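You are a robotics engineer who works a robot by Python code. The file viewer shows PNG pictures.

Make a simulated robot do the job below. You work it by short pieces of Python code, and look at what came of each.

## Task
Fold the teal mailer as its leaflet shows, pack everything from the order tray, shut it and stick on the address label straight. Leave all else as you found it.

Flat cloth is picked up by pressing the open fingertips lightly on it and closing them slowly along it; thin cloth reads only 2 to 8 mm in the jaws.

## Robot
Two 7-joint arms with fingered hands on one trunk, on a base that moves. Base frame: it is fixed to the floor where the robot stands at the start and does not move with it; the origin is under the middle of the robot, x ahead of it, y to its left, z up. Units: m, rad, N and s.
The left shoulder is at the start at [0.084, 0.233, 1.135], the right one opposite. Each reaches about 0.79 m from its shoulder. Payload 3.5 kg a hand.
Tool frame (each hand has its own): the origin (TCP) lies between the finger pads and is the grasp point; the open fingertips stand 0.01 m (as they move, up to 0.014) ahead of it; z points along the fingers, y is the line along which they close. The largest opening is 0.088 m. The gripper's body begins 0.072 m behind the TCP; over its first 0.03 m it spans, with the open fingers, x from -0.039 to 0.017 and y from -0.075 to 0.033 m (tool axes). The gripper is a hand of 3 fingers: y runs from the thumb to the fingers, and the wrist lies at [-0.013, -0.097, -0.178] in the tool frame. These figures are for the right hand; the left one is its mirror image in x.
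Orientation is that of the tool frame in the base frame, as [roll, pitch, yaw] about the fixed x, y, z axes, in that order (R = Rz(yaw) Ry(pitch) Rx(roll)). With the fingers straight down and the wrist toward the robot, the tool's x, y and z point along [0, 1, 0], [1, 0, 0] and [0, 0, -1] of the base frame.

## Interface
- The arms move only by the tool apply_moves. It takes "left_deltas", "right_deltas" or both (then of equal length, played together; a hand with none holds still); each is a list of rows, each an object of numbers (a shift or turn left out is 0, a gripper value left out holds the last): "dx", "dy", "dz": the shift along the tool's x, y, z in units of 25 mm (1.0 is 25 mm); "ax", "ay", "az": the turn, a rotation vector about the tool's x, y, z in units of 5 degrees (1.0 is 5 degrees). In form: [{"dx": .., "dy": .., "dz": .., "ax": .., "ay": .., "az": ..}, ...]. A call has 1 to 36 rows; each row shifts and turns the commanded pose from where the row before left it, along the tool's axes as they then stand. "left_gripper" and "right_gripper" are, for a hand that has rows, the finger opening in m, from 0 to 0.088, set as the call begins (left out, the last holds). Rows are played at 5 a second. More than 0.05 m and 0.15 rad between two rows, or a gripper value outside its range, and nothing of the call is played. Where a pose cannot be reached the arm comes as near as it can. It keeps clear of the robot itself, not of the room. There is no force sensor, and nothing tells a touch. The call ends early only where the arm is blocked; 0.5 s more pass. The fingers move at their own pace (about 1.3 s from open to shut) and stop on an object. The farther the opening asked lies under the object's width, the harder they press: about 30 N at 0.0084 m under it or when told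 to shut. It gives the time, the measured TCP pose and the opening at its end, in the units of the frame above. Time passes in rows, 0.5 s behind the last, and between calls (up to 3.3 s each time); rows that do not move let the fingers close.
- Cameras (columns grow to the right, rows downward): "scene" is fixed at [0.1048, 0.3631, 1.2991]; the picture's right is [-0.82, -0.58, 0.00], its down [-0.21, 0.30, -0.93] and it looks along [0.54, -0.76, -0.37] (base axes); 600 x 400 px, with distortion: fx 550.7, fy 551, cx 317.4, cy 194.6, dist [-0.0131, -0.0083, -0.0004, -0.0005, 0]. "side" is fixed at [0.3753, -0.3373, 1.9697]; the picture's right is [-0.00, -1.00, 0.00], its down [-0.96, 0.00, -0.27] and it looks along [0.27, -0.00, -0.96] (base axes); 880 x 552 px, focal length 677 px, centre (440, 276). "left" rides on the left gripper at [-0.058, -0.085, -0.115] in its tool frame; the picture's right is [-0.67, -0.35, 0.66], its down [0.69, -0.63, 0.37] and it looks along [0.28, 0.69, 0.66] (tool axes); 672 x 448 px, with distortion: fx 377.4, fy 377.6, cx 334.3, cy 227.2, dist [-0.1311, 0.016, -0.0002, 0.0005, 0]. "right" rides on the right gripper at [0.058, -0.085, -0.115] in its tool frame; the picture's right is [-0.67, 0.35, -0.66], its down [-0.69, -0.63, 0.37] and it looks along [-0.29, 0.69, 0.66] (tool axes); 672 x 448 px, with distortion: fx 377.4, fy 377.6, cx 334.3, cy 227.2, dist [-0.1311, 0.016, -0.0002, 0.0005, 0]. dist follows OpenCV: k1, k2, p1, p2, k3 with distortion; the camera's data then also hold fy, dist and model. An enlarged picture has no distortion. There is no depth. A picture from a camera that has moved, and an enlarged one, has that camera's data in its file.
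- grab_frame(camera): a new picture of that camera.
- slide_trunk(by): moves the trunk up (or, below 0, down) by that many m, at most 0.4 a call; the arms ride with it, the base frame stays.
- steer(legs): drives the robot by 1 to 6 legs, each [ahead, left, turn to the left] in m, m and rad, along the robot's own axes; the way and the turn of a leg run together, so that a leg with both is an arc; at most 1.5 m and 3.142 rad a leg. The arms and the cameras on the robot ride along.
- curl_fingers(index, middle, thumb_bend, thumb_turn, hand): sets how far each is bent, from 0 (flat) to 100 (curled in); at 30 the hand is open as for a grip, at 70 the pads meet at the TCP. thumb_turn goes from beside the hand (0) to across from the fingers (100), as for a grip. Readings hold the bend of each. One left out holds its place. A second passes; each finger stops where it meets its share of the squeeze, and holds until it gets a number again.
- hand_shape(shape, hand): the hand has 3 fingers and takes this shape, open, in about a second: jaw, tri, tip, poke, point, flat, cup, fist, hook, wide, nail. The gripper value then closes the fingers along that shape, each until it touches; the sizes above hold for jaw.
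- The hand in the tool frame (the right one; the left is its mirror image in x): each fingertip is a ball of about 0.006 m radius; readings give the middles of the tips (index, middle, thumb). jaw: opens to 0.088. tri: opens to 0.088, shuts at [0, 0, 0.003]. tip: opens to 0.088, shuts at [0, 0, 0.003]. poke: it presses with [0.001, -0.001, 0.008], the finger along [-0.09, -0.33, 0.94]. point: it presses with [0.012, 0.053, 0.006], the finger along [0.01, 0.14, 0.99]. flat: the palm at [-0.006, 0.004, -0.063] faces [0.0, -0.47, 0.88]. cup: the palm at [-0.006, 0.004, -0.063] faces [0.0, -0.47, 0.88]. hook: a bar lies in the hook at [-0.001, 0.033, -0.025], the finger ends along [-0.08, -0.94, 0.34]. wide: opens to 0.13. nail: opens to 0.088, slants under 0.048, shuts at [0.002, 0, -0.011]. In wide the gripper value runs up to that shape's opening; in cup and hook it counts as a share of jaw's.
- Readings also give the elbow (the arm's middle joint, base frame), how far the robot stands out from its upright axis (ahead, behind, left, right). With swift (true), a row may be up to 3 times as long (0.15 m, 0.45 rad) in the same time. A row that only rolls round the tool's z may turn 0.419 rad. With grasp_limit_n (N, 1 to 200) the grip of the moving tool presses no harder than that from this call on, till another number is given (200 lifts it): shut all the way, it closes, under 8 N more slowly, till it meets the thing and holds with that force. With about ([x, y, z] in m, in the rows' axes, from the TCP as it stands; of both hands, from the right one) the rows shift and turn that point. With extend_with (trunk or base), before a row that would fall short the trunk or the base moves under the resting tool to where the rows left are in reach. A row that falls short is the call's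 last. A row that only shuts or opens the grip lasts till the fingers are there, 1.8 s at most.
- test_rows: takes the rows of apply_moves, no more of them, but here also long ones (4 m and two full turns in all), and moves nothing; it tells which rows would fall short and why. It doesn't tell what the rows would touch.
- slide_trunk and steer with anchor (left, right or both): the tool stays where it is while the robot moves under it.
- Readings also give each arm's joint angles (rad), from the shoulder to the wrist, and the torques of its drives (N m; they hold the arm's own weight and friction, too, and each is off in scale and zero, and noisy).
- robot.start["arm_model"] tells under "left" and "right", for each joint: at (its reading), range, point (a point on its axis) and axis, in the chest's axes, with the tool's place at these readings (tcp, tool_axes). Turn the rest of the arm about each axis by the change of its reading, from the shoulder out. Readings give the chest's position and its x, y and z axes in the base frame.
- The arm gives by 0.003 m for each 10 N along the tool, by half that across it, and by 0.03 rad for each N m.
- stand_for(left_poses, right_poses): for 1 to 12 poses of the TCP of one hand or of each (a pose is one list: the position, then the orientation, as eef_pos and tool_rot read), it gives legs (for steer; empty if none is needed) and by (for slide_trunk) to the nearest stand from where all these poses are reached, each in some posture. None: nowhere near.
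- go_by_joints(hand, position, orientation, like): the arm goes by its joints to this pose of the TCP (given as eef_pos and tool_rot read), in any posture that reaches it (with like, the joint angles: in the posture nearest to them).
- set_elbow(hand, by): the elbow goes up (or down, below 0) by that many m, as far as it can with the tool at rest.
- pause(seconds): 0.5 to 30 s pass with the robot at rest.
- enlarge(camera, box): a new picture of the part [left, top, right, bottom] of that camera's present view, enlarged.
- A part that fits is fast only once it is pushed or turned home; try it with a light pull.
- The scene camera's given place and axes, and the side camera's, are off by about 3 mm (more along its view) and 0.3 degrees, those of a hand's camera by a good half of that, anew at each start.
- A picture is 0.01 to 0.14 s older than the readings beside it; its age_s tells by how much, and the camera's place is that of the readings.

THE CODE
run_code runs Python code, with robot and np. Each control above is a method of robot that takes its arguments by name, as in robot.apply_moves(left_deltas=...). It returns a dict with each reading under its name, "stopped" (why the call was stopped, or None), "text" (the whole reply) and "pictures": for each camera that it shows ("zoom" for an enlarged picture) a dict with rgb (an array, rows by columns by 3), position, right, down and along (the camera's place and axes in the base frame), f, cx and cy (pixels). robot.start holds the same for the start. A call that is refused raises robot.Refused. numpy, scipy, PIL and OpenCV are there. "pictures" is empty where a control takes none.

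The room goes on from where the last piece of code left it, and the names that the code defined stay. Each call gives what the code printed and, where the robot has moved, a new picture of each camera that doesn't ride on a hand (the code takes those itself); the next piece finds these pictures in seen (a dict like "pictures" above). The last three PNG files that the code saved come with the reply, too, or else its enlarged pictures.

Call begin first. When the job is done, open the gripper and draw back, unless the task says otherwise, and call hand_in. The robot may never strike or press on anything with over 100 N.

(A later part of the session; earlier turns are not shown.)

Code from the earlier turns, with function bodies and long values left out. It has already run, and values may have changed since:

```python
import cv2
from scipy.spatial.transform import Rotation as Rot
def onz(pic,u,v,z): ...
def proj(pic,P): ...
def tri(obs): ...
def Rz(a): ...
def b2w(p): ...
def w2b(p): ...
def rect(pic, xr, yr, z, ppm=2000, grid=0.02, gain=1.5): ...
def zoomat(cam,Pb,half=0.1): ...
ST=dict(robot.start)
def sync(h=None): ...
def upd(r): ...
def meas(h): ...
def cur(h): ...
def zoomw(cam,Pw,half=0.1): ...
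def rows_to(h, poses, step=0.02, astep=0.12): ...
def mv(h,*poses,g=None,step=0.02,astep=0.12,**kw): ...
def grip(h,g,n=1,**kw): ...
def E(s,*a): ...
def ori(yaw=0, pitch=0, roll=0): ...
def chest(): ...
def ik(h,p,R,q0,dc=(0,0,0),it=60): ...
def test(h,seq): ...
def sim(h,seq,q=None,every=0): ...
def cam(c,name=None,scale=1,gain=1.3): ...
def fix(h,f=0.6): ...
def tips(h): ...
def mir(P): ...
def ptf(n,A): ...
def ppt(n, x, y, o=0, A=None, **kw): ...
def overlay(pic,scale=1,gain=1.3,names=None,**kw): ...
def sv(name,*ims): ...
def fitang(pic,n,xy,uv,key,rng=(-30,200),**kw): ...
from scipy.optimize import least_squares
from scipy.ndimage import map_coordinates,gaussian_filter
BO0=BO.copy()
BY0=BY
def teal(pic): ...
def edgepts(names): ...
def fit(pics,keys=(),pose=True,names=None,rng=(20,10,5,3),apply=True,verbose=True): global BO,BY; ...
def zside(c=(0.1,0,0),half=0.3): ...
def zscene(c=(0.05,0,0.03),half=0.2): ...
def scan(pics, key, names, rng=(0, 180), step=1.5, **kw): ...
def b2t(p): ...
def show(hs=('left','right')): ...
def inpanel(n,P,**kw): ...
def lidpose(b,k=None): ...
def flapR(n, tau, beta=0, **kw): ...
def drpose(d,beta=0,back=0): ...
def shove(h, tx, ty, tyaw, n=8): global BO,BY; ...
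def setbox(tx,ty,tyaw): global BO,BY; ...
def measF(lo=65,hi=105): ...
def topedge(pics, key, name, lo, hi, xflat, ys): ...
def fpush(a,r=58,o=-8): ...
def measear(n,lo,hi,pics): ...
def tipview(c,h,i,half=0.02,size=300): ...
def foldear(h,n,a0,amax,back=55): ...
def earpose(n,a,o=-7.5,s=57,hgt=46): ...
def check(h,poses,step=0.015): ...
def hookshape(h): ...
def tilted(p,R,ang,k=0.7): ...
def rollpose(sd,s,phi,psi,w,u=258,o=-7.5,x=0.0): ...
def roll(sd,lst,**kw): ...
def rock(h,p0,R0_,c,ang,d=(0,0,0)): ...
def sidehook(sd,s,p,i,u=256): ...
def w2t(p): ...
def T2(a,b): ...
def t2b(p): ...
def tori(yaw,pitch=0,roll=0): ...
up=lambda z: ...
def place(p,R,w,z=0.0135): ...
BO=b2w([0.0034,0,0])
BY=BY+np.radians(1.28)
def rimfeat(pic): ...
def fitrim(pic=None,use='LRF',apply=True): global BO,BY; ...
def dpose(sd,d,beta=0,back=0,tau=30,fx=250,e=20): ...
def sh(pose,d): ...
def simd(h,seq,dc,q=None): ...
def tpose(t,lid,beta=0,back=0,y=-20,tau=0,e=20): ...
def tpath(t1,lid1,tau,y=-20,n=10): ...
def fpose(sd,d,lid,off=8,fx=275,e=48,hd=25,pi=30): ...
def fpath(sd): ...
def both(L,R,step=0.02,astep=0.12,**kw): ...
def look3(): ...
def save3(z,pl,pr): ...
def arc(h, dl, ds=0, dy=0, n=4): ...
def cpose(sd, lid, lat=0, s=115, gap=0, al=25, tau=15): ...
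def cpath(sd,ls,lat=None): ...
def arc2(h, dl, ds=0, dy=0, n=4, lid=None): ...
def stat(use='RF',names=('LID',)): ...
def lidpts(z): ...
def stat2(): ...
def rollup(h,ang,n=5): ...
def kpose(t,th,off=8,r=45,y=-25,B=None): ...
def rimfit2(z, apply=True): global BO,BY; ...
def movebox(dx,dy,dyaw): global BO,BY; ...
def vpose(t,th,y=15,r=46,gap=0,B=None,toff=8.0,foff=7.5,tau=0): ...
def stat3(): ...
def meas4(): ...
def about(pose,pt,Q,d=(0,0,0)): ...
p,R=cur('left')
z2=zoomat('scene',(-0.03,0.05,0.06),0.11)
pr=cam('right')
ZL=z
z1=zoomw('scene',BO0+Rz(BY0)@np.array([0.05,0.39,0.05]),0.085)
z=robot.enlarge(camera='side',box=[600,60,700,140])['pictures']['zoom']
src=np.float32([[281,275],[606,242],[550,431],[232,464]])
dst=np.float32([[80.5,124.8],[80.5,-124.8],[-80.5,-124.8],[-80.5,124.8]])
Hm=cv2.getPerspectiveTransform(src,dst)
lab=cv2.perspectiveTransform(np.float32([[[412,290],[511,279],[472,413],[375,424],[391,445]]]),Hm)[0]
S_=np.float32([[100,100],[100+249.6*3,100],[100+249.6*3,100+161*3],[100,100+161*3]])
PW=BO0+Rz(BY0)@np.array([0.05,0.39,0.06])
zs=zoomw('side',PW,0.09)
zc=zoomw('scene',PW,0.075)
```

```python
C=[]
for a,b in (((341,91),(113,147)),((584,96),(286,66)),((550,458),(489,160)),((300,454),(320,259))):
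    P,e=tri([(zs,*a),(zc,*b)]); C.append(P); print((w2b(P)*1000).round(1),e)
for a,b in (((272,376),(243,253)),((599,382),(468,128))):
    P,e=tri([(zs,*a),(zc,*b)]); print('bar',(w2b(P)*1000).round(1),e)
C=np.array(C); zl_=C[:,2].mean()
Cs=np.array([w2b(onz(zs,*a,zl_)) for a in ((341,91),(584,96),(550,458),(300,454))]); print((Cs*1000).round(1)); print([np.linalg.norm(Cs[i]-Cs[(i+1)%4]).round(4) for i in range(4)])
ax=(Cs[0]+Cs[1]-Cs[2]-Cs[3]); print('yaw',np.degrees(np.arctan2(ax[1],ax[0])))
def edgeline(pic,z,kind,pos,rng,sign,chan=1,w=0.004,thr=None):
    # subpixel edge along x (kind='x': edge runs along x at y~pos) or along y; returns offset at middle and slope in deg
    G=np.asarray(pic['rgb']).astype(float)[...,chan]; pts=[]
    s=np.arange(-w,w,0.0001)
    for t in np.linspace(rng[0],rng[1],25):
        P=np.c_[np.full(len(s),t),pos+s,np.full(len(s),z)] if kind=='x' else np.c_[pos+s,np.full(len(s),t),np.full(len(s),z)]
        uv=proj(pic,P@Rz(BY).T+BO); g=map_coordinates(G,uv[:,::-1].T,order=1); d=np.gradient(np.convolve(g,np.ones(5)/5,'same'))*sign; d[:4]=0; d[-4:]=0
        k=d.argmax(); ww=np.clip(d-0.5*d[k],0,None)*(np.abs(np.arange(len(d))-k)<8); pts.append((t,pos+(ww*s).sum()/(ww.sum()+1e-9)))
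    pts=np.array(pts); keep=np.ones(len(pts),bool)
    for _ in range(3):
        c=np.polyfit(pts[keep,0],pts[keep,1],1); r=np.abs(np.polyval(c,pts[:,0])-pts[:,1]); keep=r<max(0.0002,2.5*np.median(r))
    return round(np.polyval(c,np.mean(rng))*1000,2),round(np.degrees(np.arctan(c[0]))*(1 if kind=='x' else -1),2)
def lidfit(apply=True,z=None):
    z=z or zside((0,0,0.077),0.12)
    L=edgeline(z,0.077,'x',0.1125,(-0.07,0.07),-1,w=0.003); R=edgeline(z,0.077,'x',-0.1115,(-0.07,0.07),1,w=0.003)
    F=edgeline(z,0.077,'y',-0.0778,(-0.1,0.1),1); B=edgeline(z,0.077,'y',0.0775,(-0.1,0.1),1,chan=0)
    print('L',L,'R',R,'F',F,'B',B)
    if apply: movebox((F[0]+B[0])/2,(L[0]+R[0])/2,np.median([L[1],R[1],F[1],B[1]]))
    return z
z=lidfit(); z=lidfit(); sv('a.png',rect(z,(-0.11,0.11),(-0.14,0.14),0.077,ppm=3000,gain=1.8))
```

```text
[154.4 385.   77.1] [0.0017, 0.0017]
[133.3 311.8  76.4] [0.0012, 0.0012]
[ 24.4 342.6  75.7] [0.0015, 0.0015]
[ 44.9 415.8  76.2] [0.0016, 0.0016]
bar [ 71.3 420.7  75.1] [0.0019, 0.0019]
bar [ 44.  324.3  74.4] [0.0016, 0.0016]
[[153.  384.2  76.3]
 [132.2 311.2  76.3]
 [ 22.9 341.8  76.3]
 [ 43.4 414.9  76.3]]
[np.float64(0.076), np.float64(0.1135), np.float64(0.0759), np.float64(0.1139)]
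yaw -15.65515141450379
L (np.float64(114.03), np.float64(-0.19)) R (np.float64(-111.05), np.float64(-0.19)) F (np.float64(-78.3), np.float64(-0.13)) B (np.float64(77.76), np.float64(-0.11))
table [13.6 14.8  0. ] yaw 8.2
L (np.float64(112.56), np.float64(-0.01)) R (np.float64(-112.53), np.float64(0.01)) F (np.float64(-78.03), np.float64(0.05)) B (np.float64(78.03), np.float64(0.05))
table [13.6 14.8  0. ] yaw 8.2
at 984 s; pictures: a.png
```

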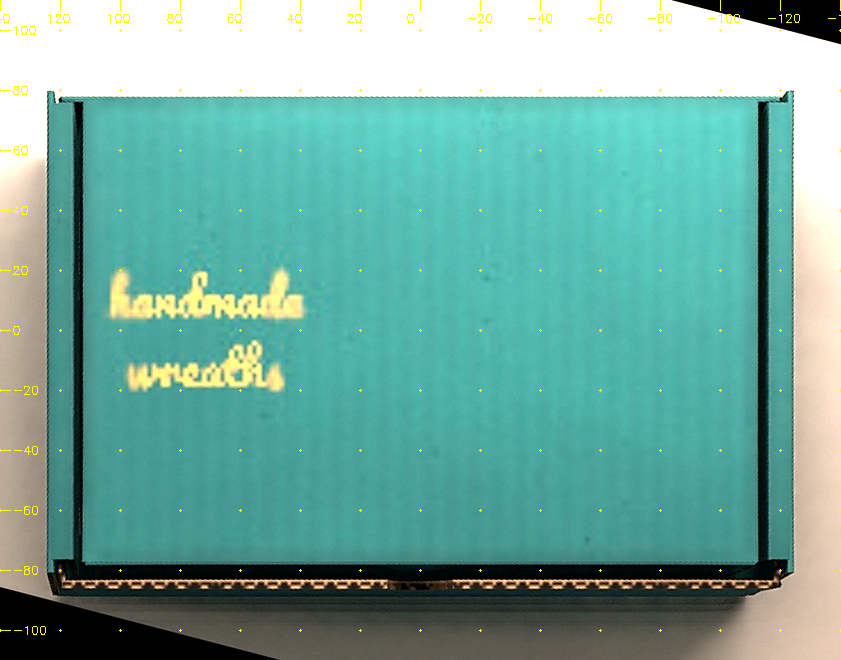

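```python
Cs=np.array([w2b(onz(zs,*a,zl_)) for a in ((341,91),(584,96),(550,458),(300,454))])
LN=(Cs[2]+Cs[3])/2; ax=(Cs[0]+Cs[1]-Cs[2]-Cs[3]); ax/=np.linalg.norm(ax); LY=np.degrees(np.arctan2(ax[1],ax[0])); print(LN*1000,LY)
PIT=72
RG=ori(LY,PIT); G=LN+ax*0.009; G[2]=0.0757
pre=(G-ax*0.05+[0,0,0.002],RG)
def parts(p,R,h='left'):
    m=-1 if h=='left' else 1
    for n,v,r in (('flange',(-0.006*m,-0.05,-0.11),35),('wrist',(-0.013*m,-0.097,-0.178),55),('cam',(0.058*m,-0.085,-0.115),22)):
        t=b2t(p+R@np.array(v))*1000; d=t[2] if t[0]>-103 else np.hypot(t[0]+103,max(t[2],0)); print('  ',n,t.round(0),'clear',round(d-r))
parts(G,RG); parts(*pre)
pa=[((-0.05,0.36,0.19),ori(-25,45)),sh(pre,(0,0,0.04)),pre,(G,RG)]
q=sim('left',rows_to('left',pa),every=5); test('left',rows_to('left',pa))
PLC=(np.array([-0.047,-0.02,0.099]),ori(0,77)); parts(*PLC)
for dc in [(0,0,0),(-0.03,-0.08,0),(-0.03,-0.15,0)]:
    qq=q.copy()
    for t in np.linspace(0,1,15):
        p=G*(1-t)+PLC[0]*t+[0,0,0.05*np.sin(np.pi*t)]; qq,e,P=ik('left',p,ori(LY*(1-t),77),qq,dc=np.array(dc)*t)
    print(dc,qq.round(2),'elb rel',(P[3]-chest()[1]-dc).round(2),e)
```

```text
[ 32.5456 376.9469  76.3304] -15.52515141450378
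   flange [-118.  413.   62.] clear 29
   wrist [-195.  430.   38.] clear 45
   cam [-141.  351.   30.] clear 27
   flange [-167.  419.   64.] clear 56
   wrist [-245.  436.   40.] clear 92
   cam [-191.  357.   32.] clear 71
    0 [ 0.45  1.06 -0.31  2.27  1.42 -1.15  0.5 ] [-0.32  0.54  0.26]
    5 [-0.06  0.98  0.04  2.28  1.19 -0.72  0.21] [-0.44  0.55  0.22]
    10 [-0.23  0.96 -0.09  2.04  1.16  0.12 -0.35] [-0.49  0.55  0.21]
    15 [-0.03  0.85 -0.46  1.55  0.63  0.88 -0.32] [-0.44  0.52  0.18]
left sim end q [ 0.13  0.79 -0.5   1.41  0.63  0.85 -0.28] elb [-0.4   0.5   0.17] wr [-0.15  0.44  0.04] margin 0.22 err 0.0002 min|q6| 0.12
every row is in reach
left fingertips at the last pose, as now bent (base frame): [[0.547, -0.009, 0.932], [0.551, 0.006, 0.937], [0.548, -0.003, 0.943]]
   flange [-148.  -23.   75.] clear 53
   wrist [-225.  -27.   45.] clear 75
   cam [-152.  -88.   42.] clear 42
(0, 0, 0) [ 0.02 -0.34 -0.62  1.26  0.32  1.04 -1.28] elb rel [ 0.06  0.12 -0.28] 0.0001335530853530672
(-0.03, -0.08, 0) [ 0.01 -0.17 -0.53  1.45  0.44  0.88 -1.18] elb rel [ 0.06  0.17 -0.3 ] 6.420439822088685e-05
(-0.03, -0.15, 0) [-0.05 -0.02 -0.48  1.6   0.52  0.78 -1.09] elb rel [ 0.04  0.22 -0.3 ] 3.9038312953128786e-05
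at 984 s; pictures: scene, side
```

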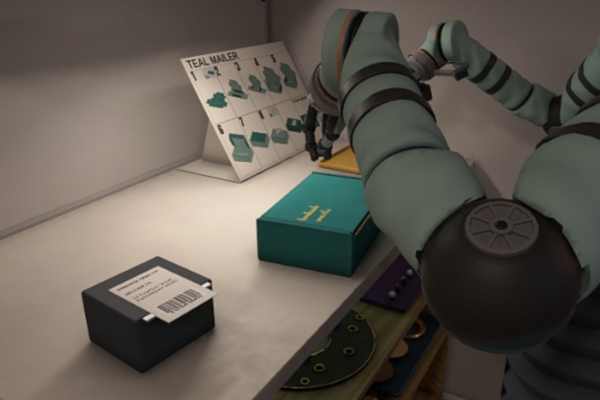

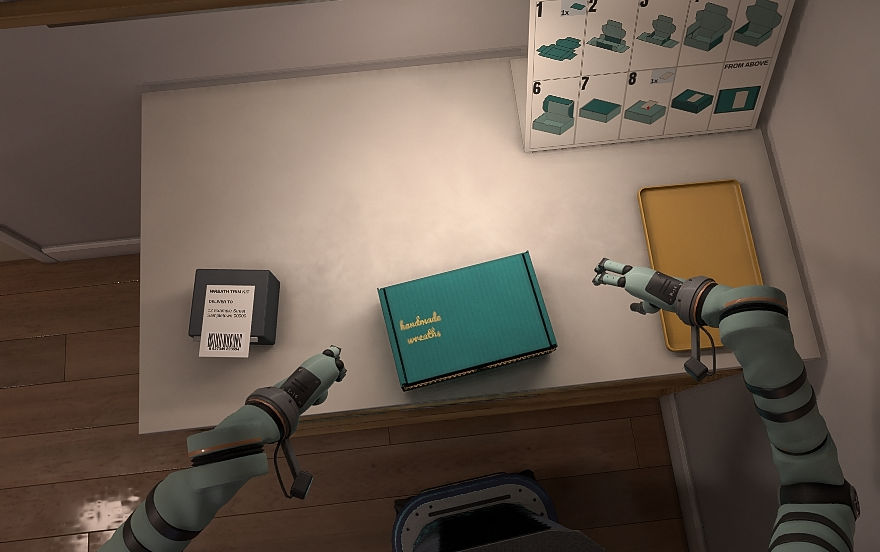

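```python
fix('left')
mv('left',pa[0],g=0.03); show(['left'])
check('left',pa[1:]); mv('left',pa[1],astep=0.07); show(['left']); fix('left')
mv('left',pre,step=0.01); fix('left'); mv('left',sh(pre,ax*0.015),step=0.01); show(['left']); print((tips('left')*1000).round(1))
def drawlab(pic,C_,gain=1.4,extra=()):
    im=np.clip(np.asarray(pic['rgb'])*float(gain),0,255).astype(np.uint8).copy()
    for i in range(4):
        Q=np.array([b2w(C_[i]+(C_[(i+1)%4]-C_[i])*t) for t in np.linspace(0,1,9)]); uv=proj(pic,Q)
        cv2.polylines(im,[(uv*8).astype(np.int32)],False,(255,60,255),1,cv2.LINE_AA,3)
    for P in extra:
        uv=proj(pic,b2w(P))[0]; cv2.circle(im,tuple(int(v) for v in uv),3,(0,255,0),-1)
    return im
pl=cam('left'); sv('a.png',drawlab(pl,Cs,extra=tips('left')))
zc2=zoomw('scene',b2w(G-ax*0.02),0.075); sv('b.png',drawlab(zc2,Cs,extra=tips('left')))
zs2=zoomw('side',b2w(G-ax*0.02),0.09); sv('c.png',drawlab(zs2,Cs,extra=tips('left')))
```

```text
left p [-51.5 360.3 191.7] err [-1.5  0.3  1.7] w 0.0289 elbT [-0.55  0.47  0.2 ] q [-0.24  0.86  0.15  2.21  1.2  -0.46 -0.05]
left p [ -6.9 388.4 117.2] err [ 0.1  0.4 -0.5] w 0.0289 elbT [-0.51  0.48  0.19] q [-0.08  0.92 -0.39  1.71  0.77  0.78 -0.37]
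left p [  8.7 383.9  79.4] err [ 1.2 -0.1  1.7] w 0.0289 elbT [-0.48  0.46  0.17] q [ 0.02  0.84 -0.47  1.52  0.66  0.88 -0.33]
[[ 16.8 376.2  98. ]
 [ 19.6 390.1  98.8]
 [  5.3 385.4  57.6]]
at 992 s; pictures: scene, side, a.png, b.png, c.png
```

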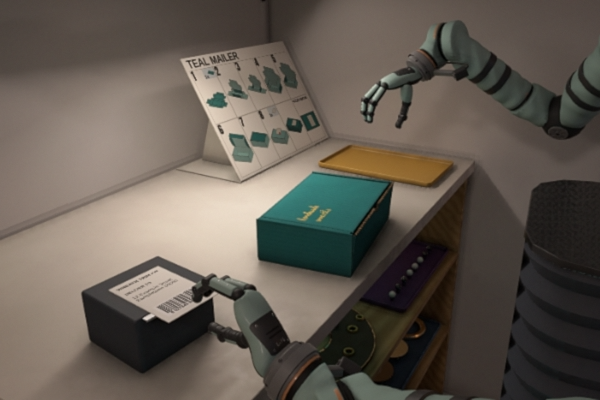

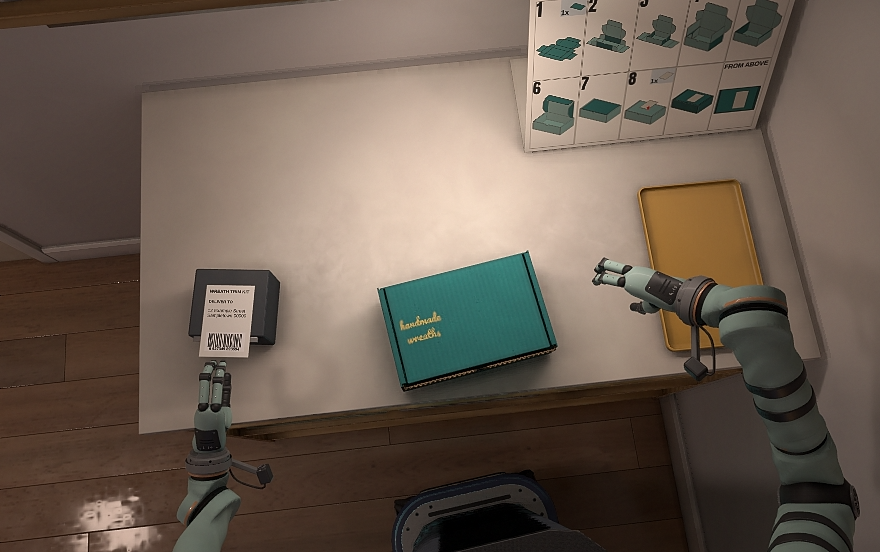

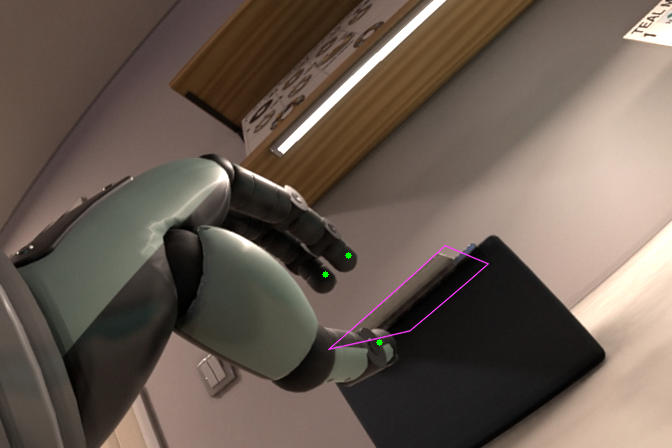

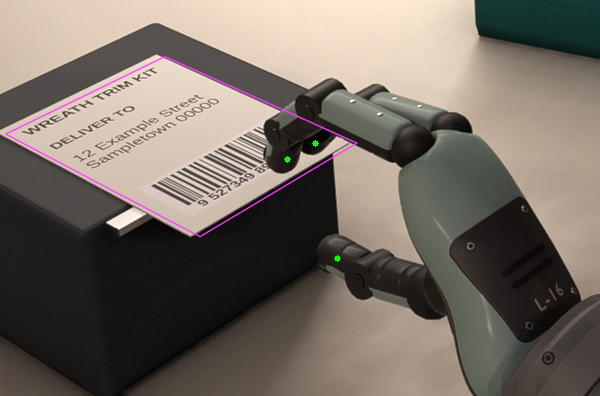

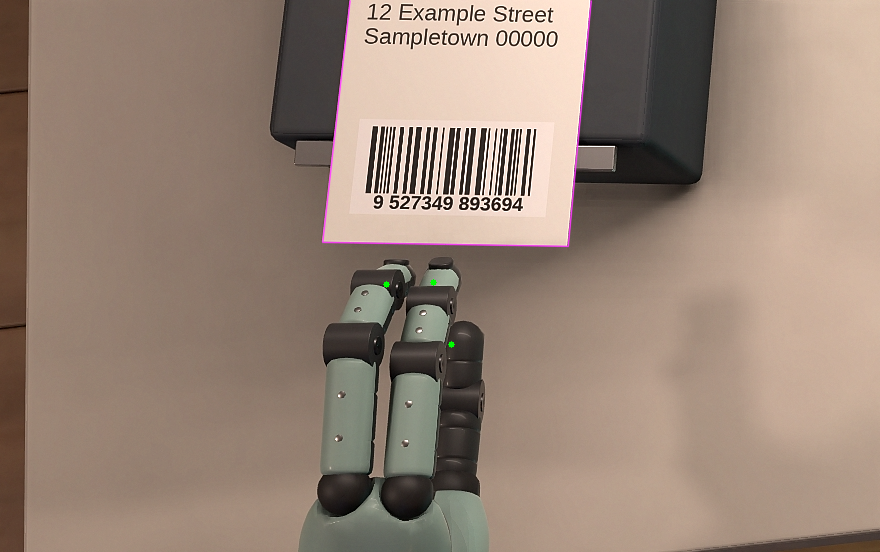

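```python
G2=G+np.array([0.0012,0.002,0.0])
mv('left',(G2,RG),step=0.006)
show(['left']); print((tips('left')*1000).round(1))
pl=cam('left'); sv('a.png',drawlab(pl,Cs,extra=tips('left')))
e=meas('left')[0]-G2; print(e)
if abs(e[2])>0.001: mv('left',(G2-0.8*e,RG))
grip('left',0.0,n=4,grasp_limit_n=7)
show(['left']); print((tips('left')*1000).round(1),ST['left_fingertips'])
pl2=cam('left'); sv('a.png',drawlab(pl,Cs),drawlab(pl2,Cs))
zc2=zoomw('scene',b2w(G+ax*0.03),0.075); sv('b.png',drawlab(zc2,Cs))
zs2=zoomw('side',b2w(G+ax*0.03),0.09); sv('c.png',drawlab(zs2,Cs))
```

```text
left p [ 42.9 376.6  76.5] err [0.5 0.1 0.8] w 0.0289 elbT [-0.45  0.46  0.17] q [ 0.13  0.8  -0.5   1.42  0.65  0.86 -0.3 ]
[[ 51.  369.   95.1]
 [ 53.9 382.8  95.9]
 [ 39.5 378.2  54.7]]
[0.0005 0.0001 0.0008]
left p [ 42.6 376.6  76.6] err [0.2 0.  0.9] w 0.0001 elbT [-0.45  0.46  0.17] q [ 0.13  0.8  -0.5   1.42  0.65  0.86 -0.3 ]
[[ 45.9 371.4  81.1]
 [ 49.  384.1  80.7]
 [ 43.9 377.6  71.3]] [[-0.0041, 0.0056, 0.0029], [0.0089, 0.0052, 0.0027], [0.0013, -0.0048, 0.0025]]
at 995 s; pictures: scene, side, a.png, b.png, c.png
```

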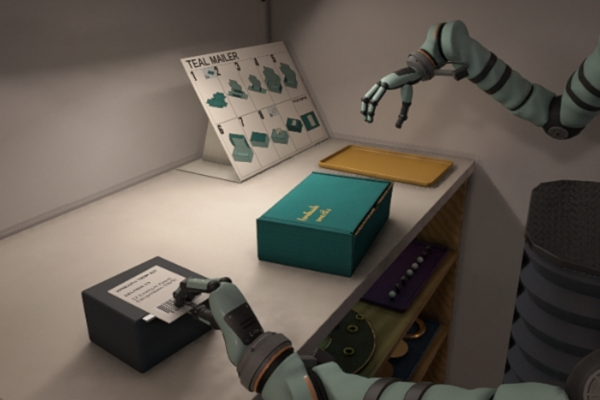

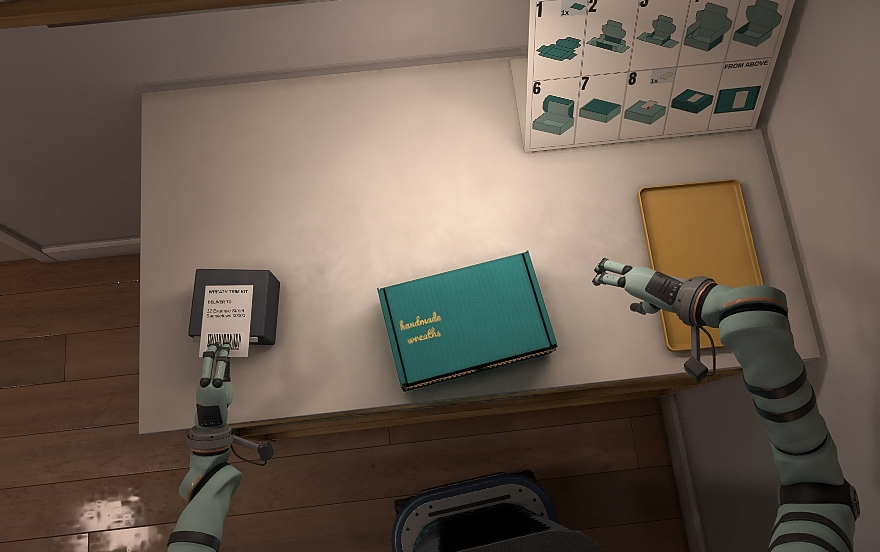

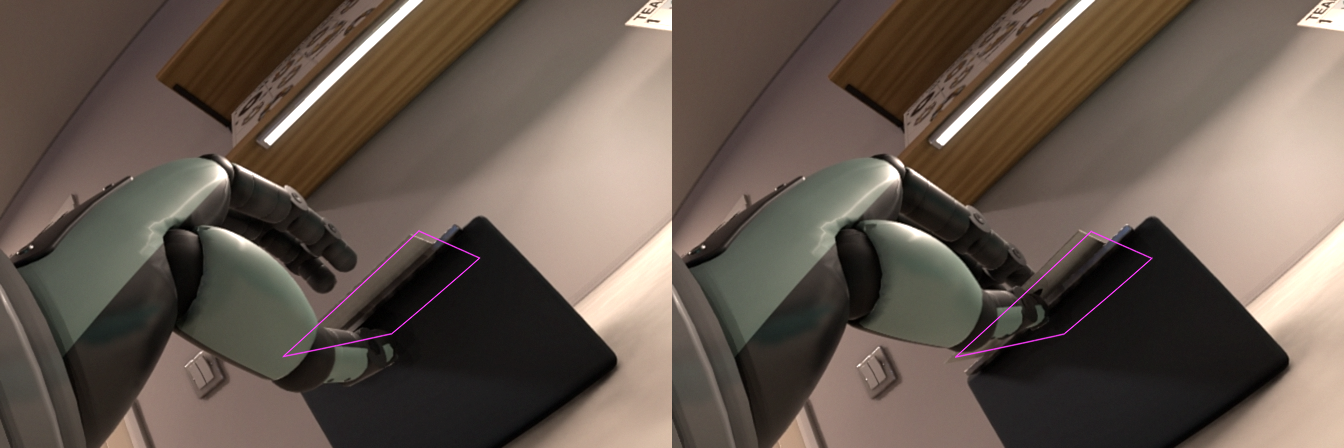

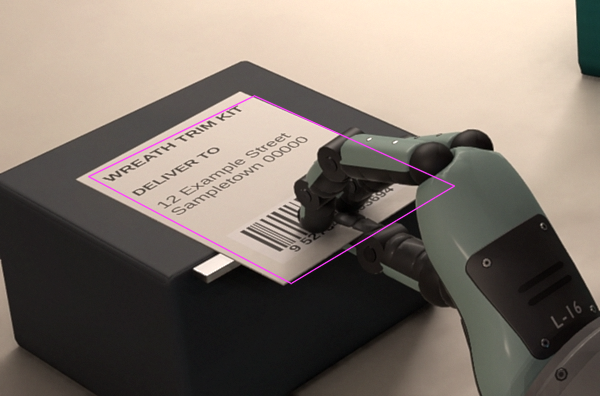

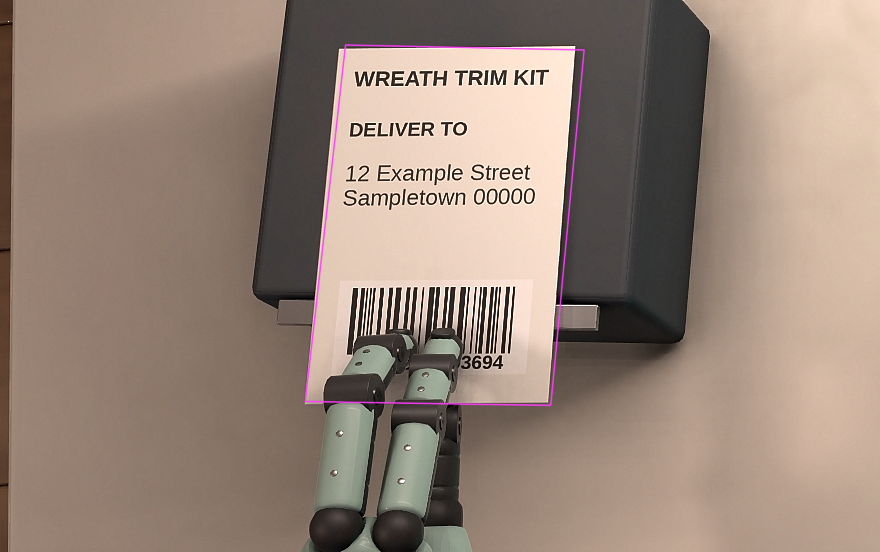

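```python
p,R=cur('left')
mv('left',(p+[0,0,0.012],R),(p+[0,0,0.035]-ax*0.003,ori(LY,76)),(p+[0,0,0.07]-ax*0.005,ori(LY,78)),step=0.006)
show(['left']); print(ST['left_fingertips'])
p,R=meas('left')
zc2=zoomw('scene',b2w(p+ax*0.045),0.075); sv('b.png',np.clip(zc2['rgb']*1.4,0,255).astype(np.uint8))
zs2=zoomw('side',b2w(p+ax*0.045),0.09); sv('c.png',np.clip(zs2['rgb']*1.4,0,255).astype(np.uint8))
pl=cam('left','a.png',gain=1.6)
```

```text
left p [ 37.4 377.4 146.5] err [-0.2 -0.5  0.8] w 0.0001 elbT [-0.46  0.47  0.18] q [ 0.08  0.86 -0.41  1.6   0.74  0.82 -0.36]
[[-0.0047, 0.0056, 0.003], [0.0093, 0.0044, 0.0027], [0.0011, -0.0031, 0.0025]]
at 998 s; pictures: scene, side, b.png, c.png, a.png
```

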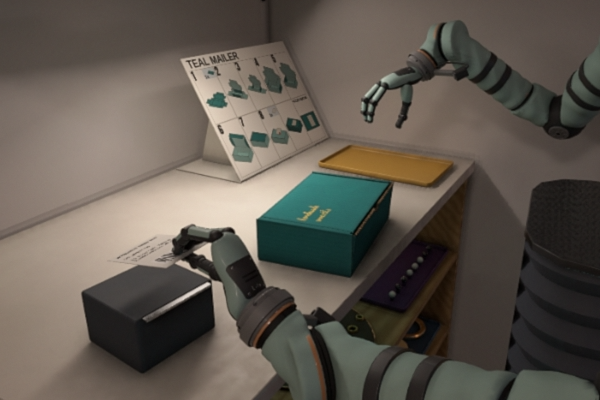

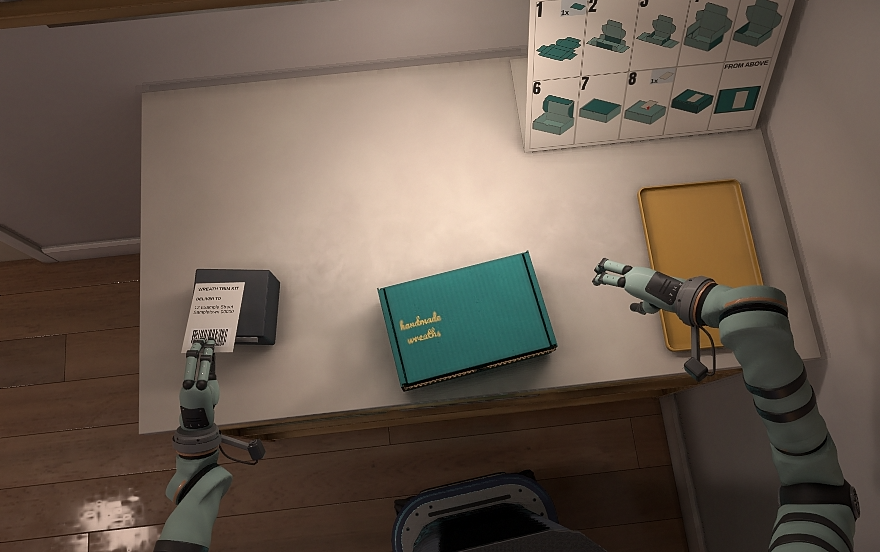

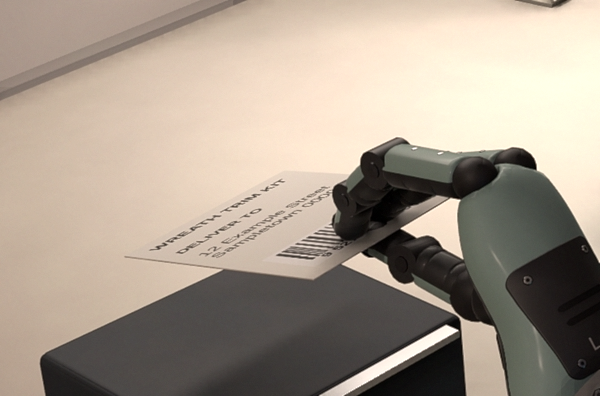

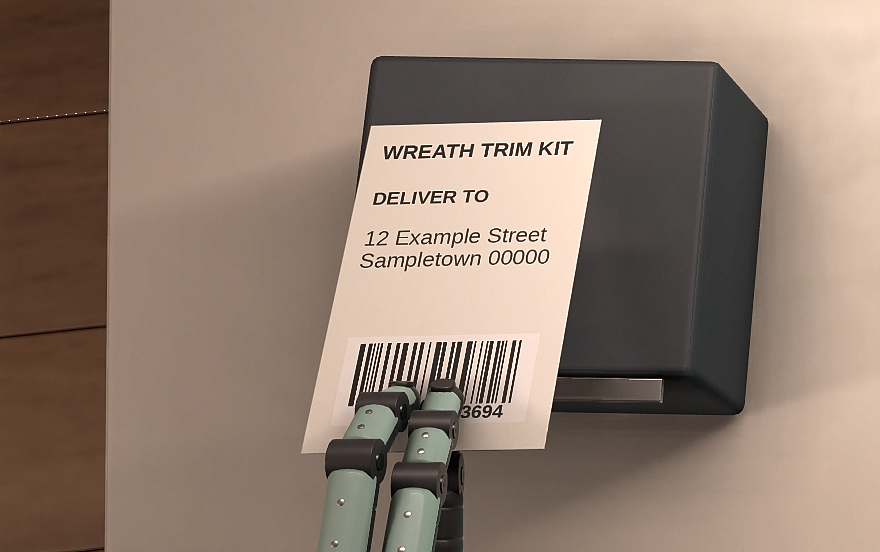

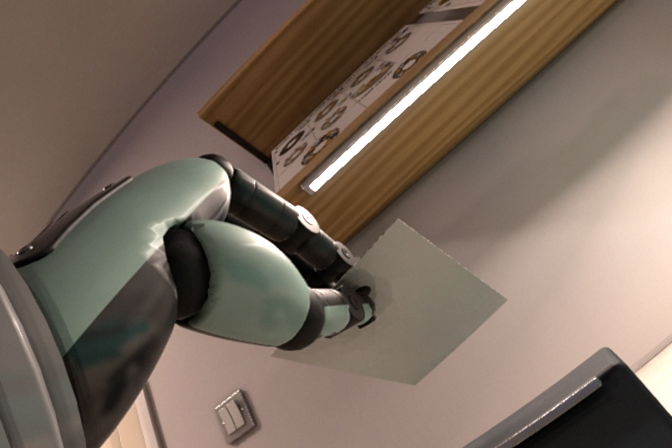

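```python
LC=np.array([[0.057,0.038,0],[0.057,-0.038,0],[-0.057,-0.038,0],[-0.057,0.038,0]])  # FL FR NR NL
def labfit(obs,x0,wts=None):
    def res(x):
        P=LC@Rot.from_euler('xyz',x[3:],degrees=True).as_matrix().T+x[:3]/1000; out=[]
        for k,(pic,idx,uv) in enumerate(obs):
            W=P[list(idx)]@Rz(BY).T+BO; sc=1000*((W-pic['position'])@pic['along'])/pic['f']
            d=(proj(pic,W)-np.array(uv,float))*sc[:,None]; m=d.mean(0)
            out+=list((d-m).ravel()*3)+list(m*(wts[k] if wts else 1))
        return np.array(out)
    s=least_squares(res,x0); print('label',s.x.round(1),'rms %.2f'%np.sqrt(np.mean(s.fun**2))); return s.x
obs=[(zs2,(0,1,2,3),[(370,126),(601,120),(546,449),(301,453)]),(zc2,(0,1,3),[(125,257),(282,171),(313,280)]),(pl,(0,1,2,3),[(415,385),(507,299),(398,219),(271,356)])]
x0=np.r_[(p+ax*0.045)*1000,0,10,LY]
x=labfit(obs,x0); labfit(obs[:2],x0); labfit(obs[2:],x0)
def setrel(x):
    global LREL
    p,R=meas('left'); RLb=Rot.from_euler('xyz',x[3:],degrees=True).as_matrix(); LREL=(R.T@(x[:3]/1000-p),R.T@RLb); print((LREL[0]*1000).round(1),LREL[1].round(3))
setrel(x)
def lpose(far,tilt,yaw=0,roll=0):
    # hand pose that puts the middle of the label's far edge at 'far', far end down by tilt
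    RLb=E('z',yaw)@E('y',tilt)@E('x',roll); c=np.array(far)-RLb@np.array([0.057,0,0]); R=RLb@LREL[1].T; return (c-R@LREL[0],R)
for t in (8,11,14):
    P_=lpose((0.057,-0.02,0.078),t); print(t,(P_[0]*1000).round(1),'tool z',P_[1][:,2].round(2),'tool x',P_[1][:,0].round(2)); parts(*P_)
```

```text
label [ 80.4 366.  135.5  -4.5  13.8 -15. ] rms 1.18
label [ 82.6 364.9 136.6  -4.2  13.7 -14.9] rms 0.90
label [ 78.7 367.4 134.5  -4.8  13.5 -15. ] rms 0.12
[ 0.1 -1.5 45.9] [[ 0.001  0.997  0.079]
 [-0.032 -0.079  0.996]
 [ 0.999 -0.004  0.032]]
8 [-44.9 -20.1  92.4] tool z [ 0.99 -0.   -0.11] tool x [0.01 1.   0.08]
   flange [-143.  -18.   55.] clear 33
   wrist [-216.  -17.   16.] clear 59
   cam [-144.  -79.   16.] clear 22
11 [-44.  -20.1  97.7] tool z [ 0.99 -0.   -0.16] tool x [0.02 1.   0.08]
   flange [-144.  -18.   66.] clear 43
   wrist [-219.  -18.   32.] clear 65
   cam [-147.  -80.   28.] clear 30
14 [-42.8 -20.1 102.9] tool z [ 0.98 -0.   -0.21] tool x [0.02 1.   0.08]
   flange [-144.  -18.   78.] clear 53
   wrist [-221.  -18.   47.] clear 72
   cam [-149.  -80.   40.] clear 39
at 998 s; pictures: none, as the robot has not moved
```

```python
upd(robot.hand_shape(shape='point',hand='right'))
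r=upd(robot.steer(legs=[[-0.02,-0.12,0.0]],anchor='right')); print(r['stopped']); sync(); show(); print(chest()[1])
PR=np.array(ST['right_fingertips'][0])
TGT=np.array([0.057,-0.0198,0.0775])
hov=lpose(TGT+[0,0,0.03],13.5)
pa=[sh(hov,(0,0.1,0.012)),hov]
sim('left',rows_to('left',pa+[lpose(TGT,13.5)]),every=5); check('left',pa+[lpose(TGT,13.5),sh(lpose(TGT,13.5),(-0.05,0,0))])
mv('left',*pa,step=0.015); fix('left'); show(['left']); print(ST['left_fingertips'])
def labnow():
    p,R=meas('left'); return LC@(R@LREL[1]).T+p+R@LREL[0]
zs3=zside((0,-0.02,0.1),0.09); zc3=zoomat('scene',(0,-0.02,0.1),0.08); pl=cam('left')
sv('a.png',drawlab(zs3,labnow())); sv('b.png',drawlab(zc3,labnow())); sv('c.png',drawlab(pl,labnow(),gain=1.7))
```

```text
None
left p [ 12.8 261.4 145.6] err [0. 0. 0.] w 0.0001 elbT [-0.47  0.35  0.18] q [ 0.08  0.86 -0.41  1.6   0.74  0.82 -0.36]
right p [ -40.  -206.1  168.5] err [0. 0. 0.] w 0.0 elbT [-0.27 -0.46  0.16] q [ 0.48  0.5  -0.21  2.04  1.28 -1.59  0.41]
[-0.527  -0.0556  0.3886]
    0 [ 0.05  0.79 -0.39  1.65  0.76  0.77 -0.45] [-0.44  0.39  0.17]
    5 [-0.04  0.43 -0.34  1.83  0.8   0.59 -0.85] [-0.48  0.3   0.11]
    10 [-0.09  0.11 -0.42  1.83  0.68  0.59 -1.13] [-0.5   0.21  0.09]
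    15 [-0.03 -0.06 -0.52  1.67  0.57  0.7  -1.23] [-0.48  0.15  0.09]
left sim end q [-0.01 -0.03 -0.55  1.55  0.51  0.82 -1.19] elb [-0.47  0.16  0.09] wr [-0.24  0.    0.04] margin 0.34 err 0.0000 min|q6| 0.56
left p [-43.4 -20.5 131. ] err [-0.1 -0.2 -0.2] w 0.0001 elbT [-0.48  0.1   0.08] q [-0.02 -0.03 -0.55  1.68  0.63  0.72 -1.28]
[[-0.0055, 0.0052, 0.0031], [0.0093, 0.0044, 0.0027], [-0.0013, -0.0041, 0.0018]]
at 1008 s; pictures: scene, side, a.png, b.png, c.png
```

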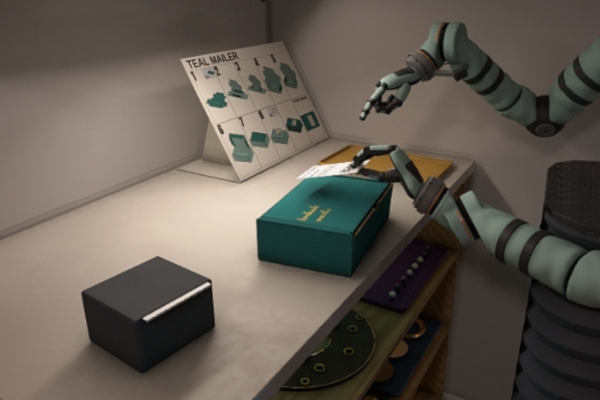

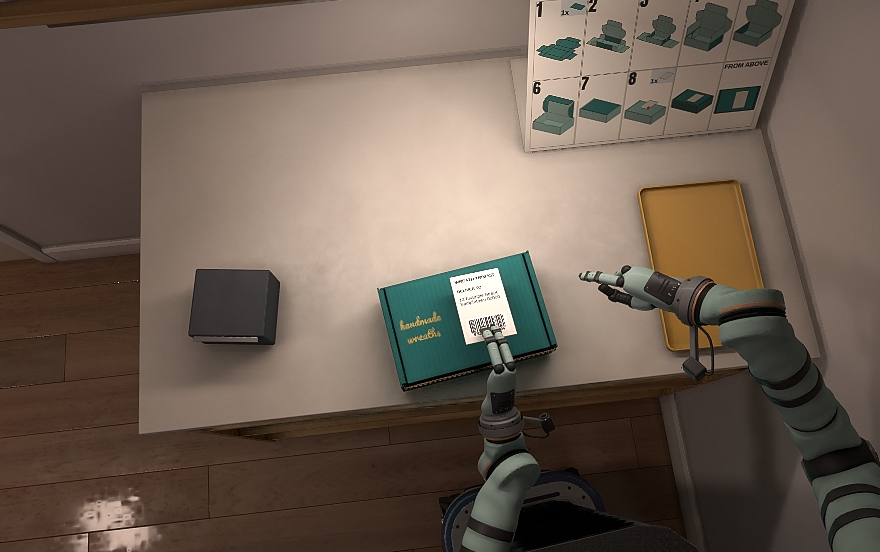

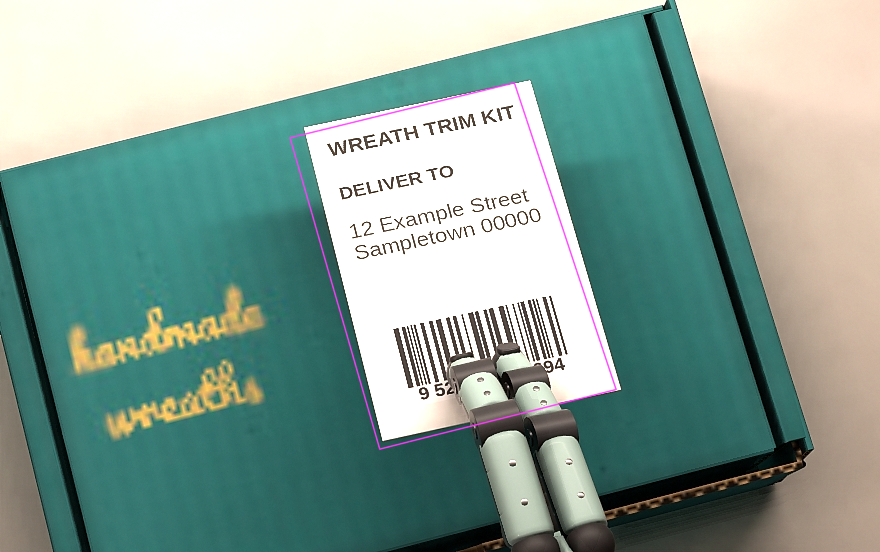

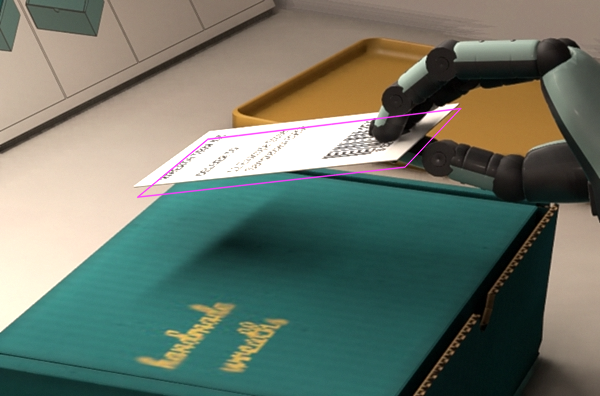

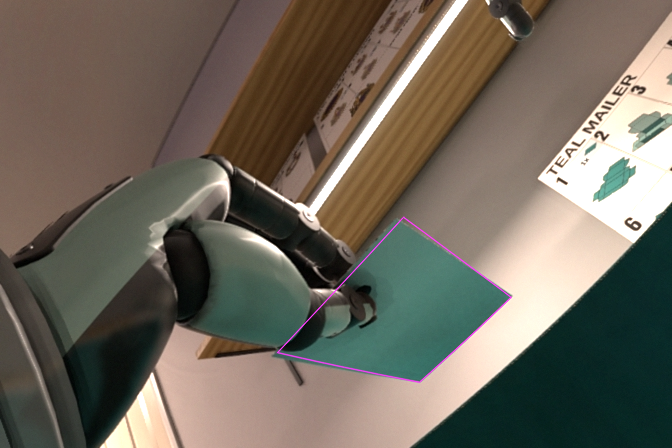

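```python
def labcorners(pic,C0,z=None,w=14):
    # refine the 4 edges near predicted corners (pixels) by brightness step, return corners
    G=np.asarray(pic['rgb']).astype(float)[...,0]; C0=np.array(C0,float); c=C0.mean(0); Ls=[]
    for i in range(4):
        a,b=C0[i],C0[(i+1)%4]; t=(b-a)/np.linalg.norm(b-a); n=np.array([t[1],-t[0]]); n*=np.sign(n@((a+b)/2-c)); pts=[]
        s=np.arange(-w,w,0.25)
        for f in np.linspace(0.06,0.94,40):
            q=a+(b-a)*f; g=map_coordinates(G,[q[1]+n[1]*s,q[0]+n[0]*s],order=1); d=-np.gradient(g); k=d.argmax()
            hi=g[max(0,k-12):max(1,k-5)].mean(); lo=g[k+6:k+13].mean() if k+7<len(s) else hi
            if hi-lo>60 and hi>120:
                ww=np.clip(d-0.3*d[k],0,None)*(np.abs(np.arange(len(d))-k)<8); pts.append(q+n*(ww*s).sum()/ww.sum())
        pts=np.array(pts,np.float32); vx,vy,x0,y0=cv2.fitLine(pts,cv2.DIST_WELSCH,0.7,0.01,0.01).ravel(); Ls.append(np.cross([x0,y0,1],[x0+vx,y0+vy,1]))
    out=[np.cross(Ls[i-1],Ls[i]) for i in range(4)]; return np.array([o[:2]/o[2] for o in out])
cs=labcorners(zs3,[(304,127),(530,81),(621,390),(383,441)],w=6); print(cs.round(1))
obs=[(zs3,(0,1,2,3),cs),(zc3,(0,1,2,3),[(133,186),(211,131),(459,102),(397,160)])]
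x0=np.r_[labnow().mean(0)*1000,0,13.5,0]; print(x0)
x=labfit(obs,x0)
LID4=np.array([[0.078,0.1125,0.077],[0.078,-0.1125,0.077],[-0.078,-0.1125,0.077],[-0.078,0.1125,0.077]])
z2=zoomat('scene',(0,0,0.07),0.11); sv('b.png',drawlab(z2,LID4,gain=1.8))
setrel(x)
mv('left',lpose(TGT+[0,0,0.007],13.5),step=0.005); show(['left'])
zs3=zside((0,-0.02,0.09),0.09); zc3=zoomat('scene',(0,-0.02,0.09),0.07)
cs=labcorners(zs3,proj(zs3,labnow()@Rz(BY).T+BO)); print(cs.round(1))
sv('a.png',drawlab(zs3,labnow())); sv('c.png',drawlab(zc3,labnow()))
```

```text
[[303.4 127. ]
 [529.6  79.7]
 [620.7 389.1]
 [382.1 440.4]]
[  1.1917 -20.7073 120.0853   0.      13.5      0.    ]
label [  2.5 -23.6 122.1   0.1  13.7  -2.4] rms 0.56
[-2.6  0.9 46.7] [[-0.033  0.997  0.068]
 [-0.029 -0.069  0.997]
 [ 0.999  0.031  0.031]]
left p [-45.1 -21.  107.8] err [-0.7 -2.4  1.2] w 0.0001 elbT [-0.48  0.11  0.09] q [ 0.01 -0.   -0.6   1.58  0.61  0.88 -1.32]
[[311.2 154.1]
 [490.1  92.4]
 [610.1 387.5]
 [371.4 470.4]]
at 1009 s; pictures: scene, side, b.png, a.png, c.png
```

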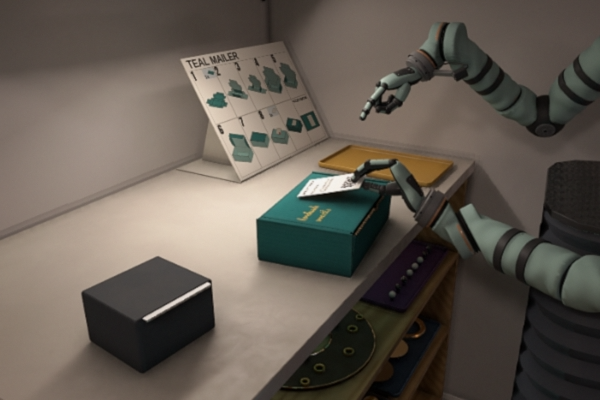

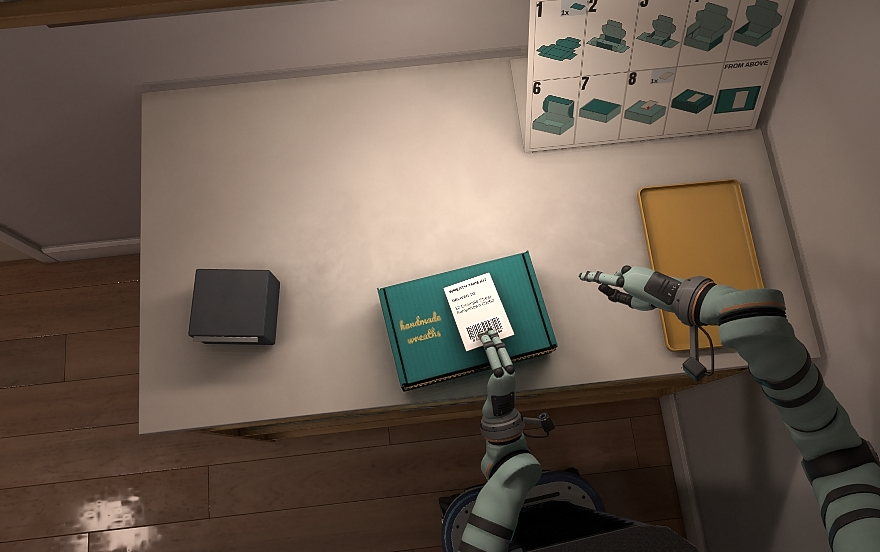

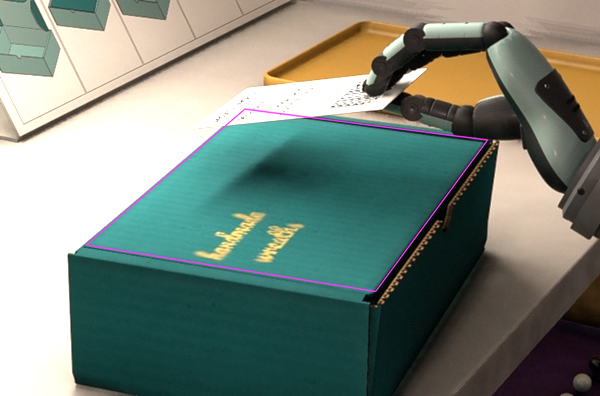

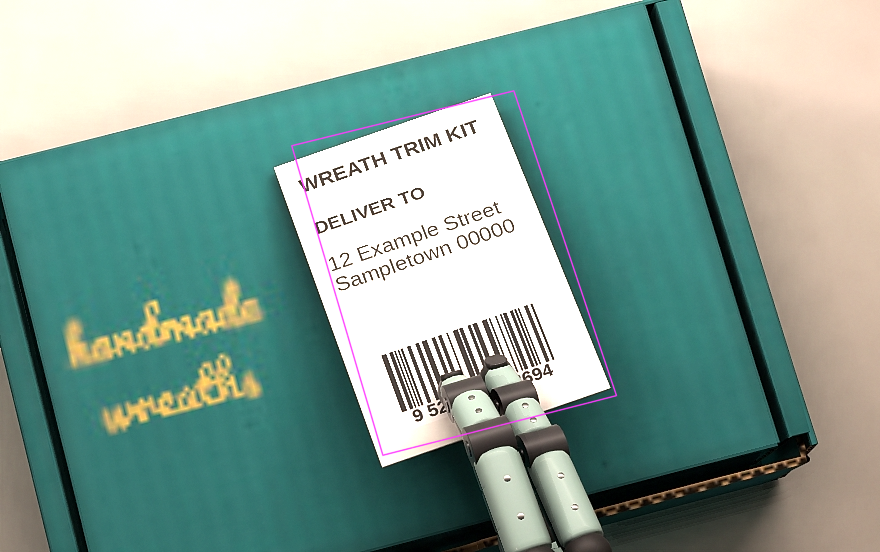

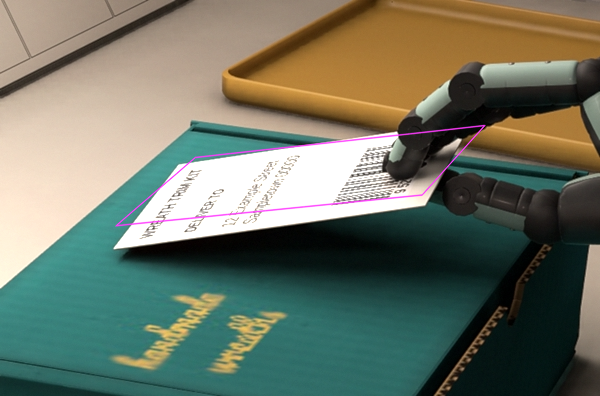

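```python
print(ST['left_fingertips'],ST['left_bend']); p,R=meas('left'); pc,Rc=cur('left'); print('rot err',np.degrees(Rot.from_matrix(R@Rc.T).as_rotvec()).round(2))
pl=cam('left'); sv('a.png',drawlab(pl,labnow(),gain=1.7))
zs3=zside((0,-0.02,0.09),0.09); zc3=zoomat('scene',(0,-0.02,0.09),0.07)
cs=labcorners(zs3,[(274,168),(491,94),(611,388),(382,467)],w=8); print(cs.round(1))
obs=[(zs3,(0,1,2,3),cs),(zc3,(0,1,3),[(114,249),(178,164),(425,205)])]
x=labfit(obs,x); 
print(((LC@Rot.from_euler('xyz',x[3:],degrees=True).as_matrix().T)*1000+x[:3]).round(1))
zr=zoomw('right',b2w((-0.01,-0.02,0.09)),0.09); sv('b.png',np.clip(zr['rgb']*1.3,0,255).astype(np.uint8))
zc4=zoomat('scene',(-0.06,-0.02,0.09),0.045); sv('c.png',np.clip(zc4['rgb']*1.8,0,255).astype(np.uint8))
```

```text
[[-0.0045, 0.0068, 0.0035], [0.0093, 0.004, 0.0024], [-0.0011, -0.0042, 0.0026]] [70.0, 71.0, 70.0, 100.0]
rot err [ 0.38 -0.03 -0.14]
[[273.3 167.1]
 [489.9  92.4]
 [610.1 387.4]
 [381.7 466.9]]
label [  1.  -17.8  97.   -3.7  14.9   3.3] rms 0.40
[[ 53.2  23.2  80. ]
 [ 58.8 -52.5  84.7]
 [-51.2 -58.7 114. ]
 [-56.8  16.9 109.2]]
at 1009 s; pictures: a.png, b.png, c.png
```

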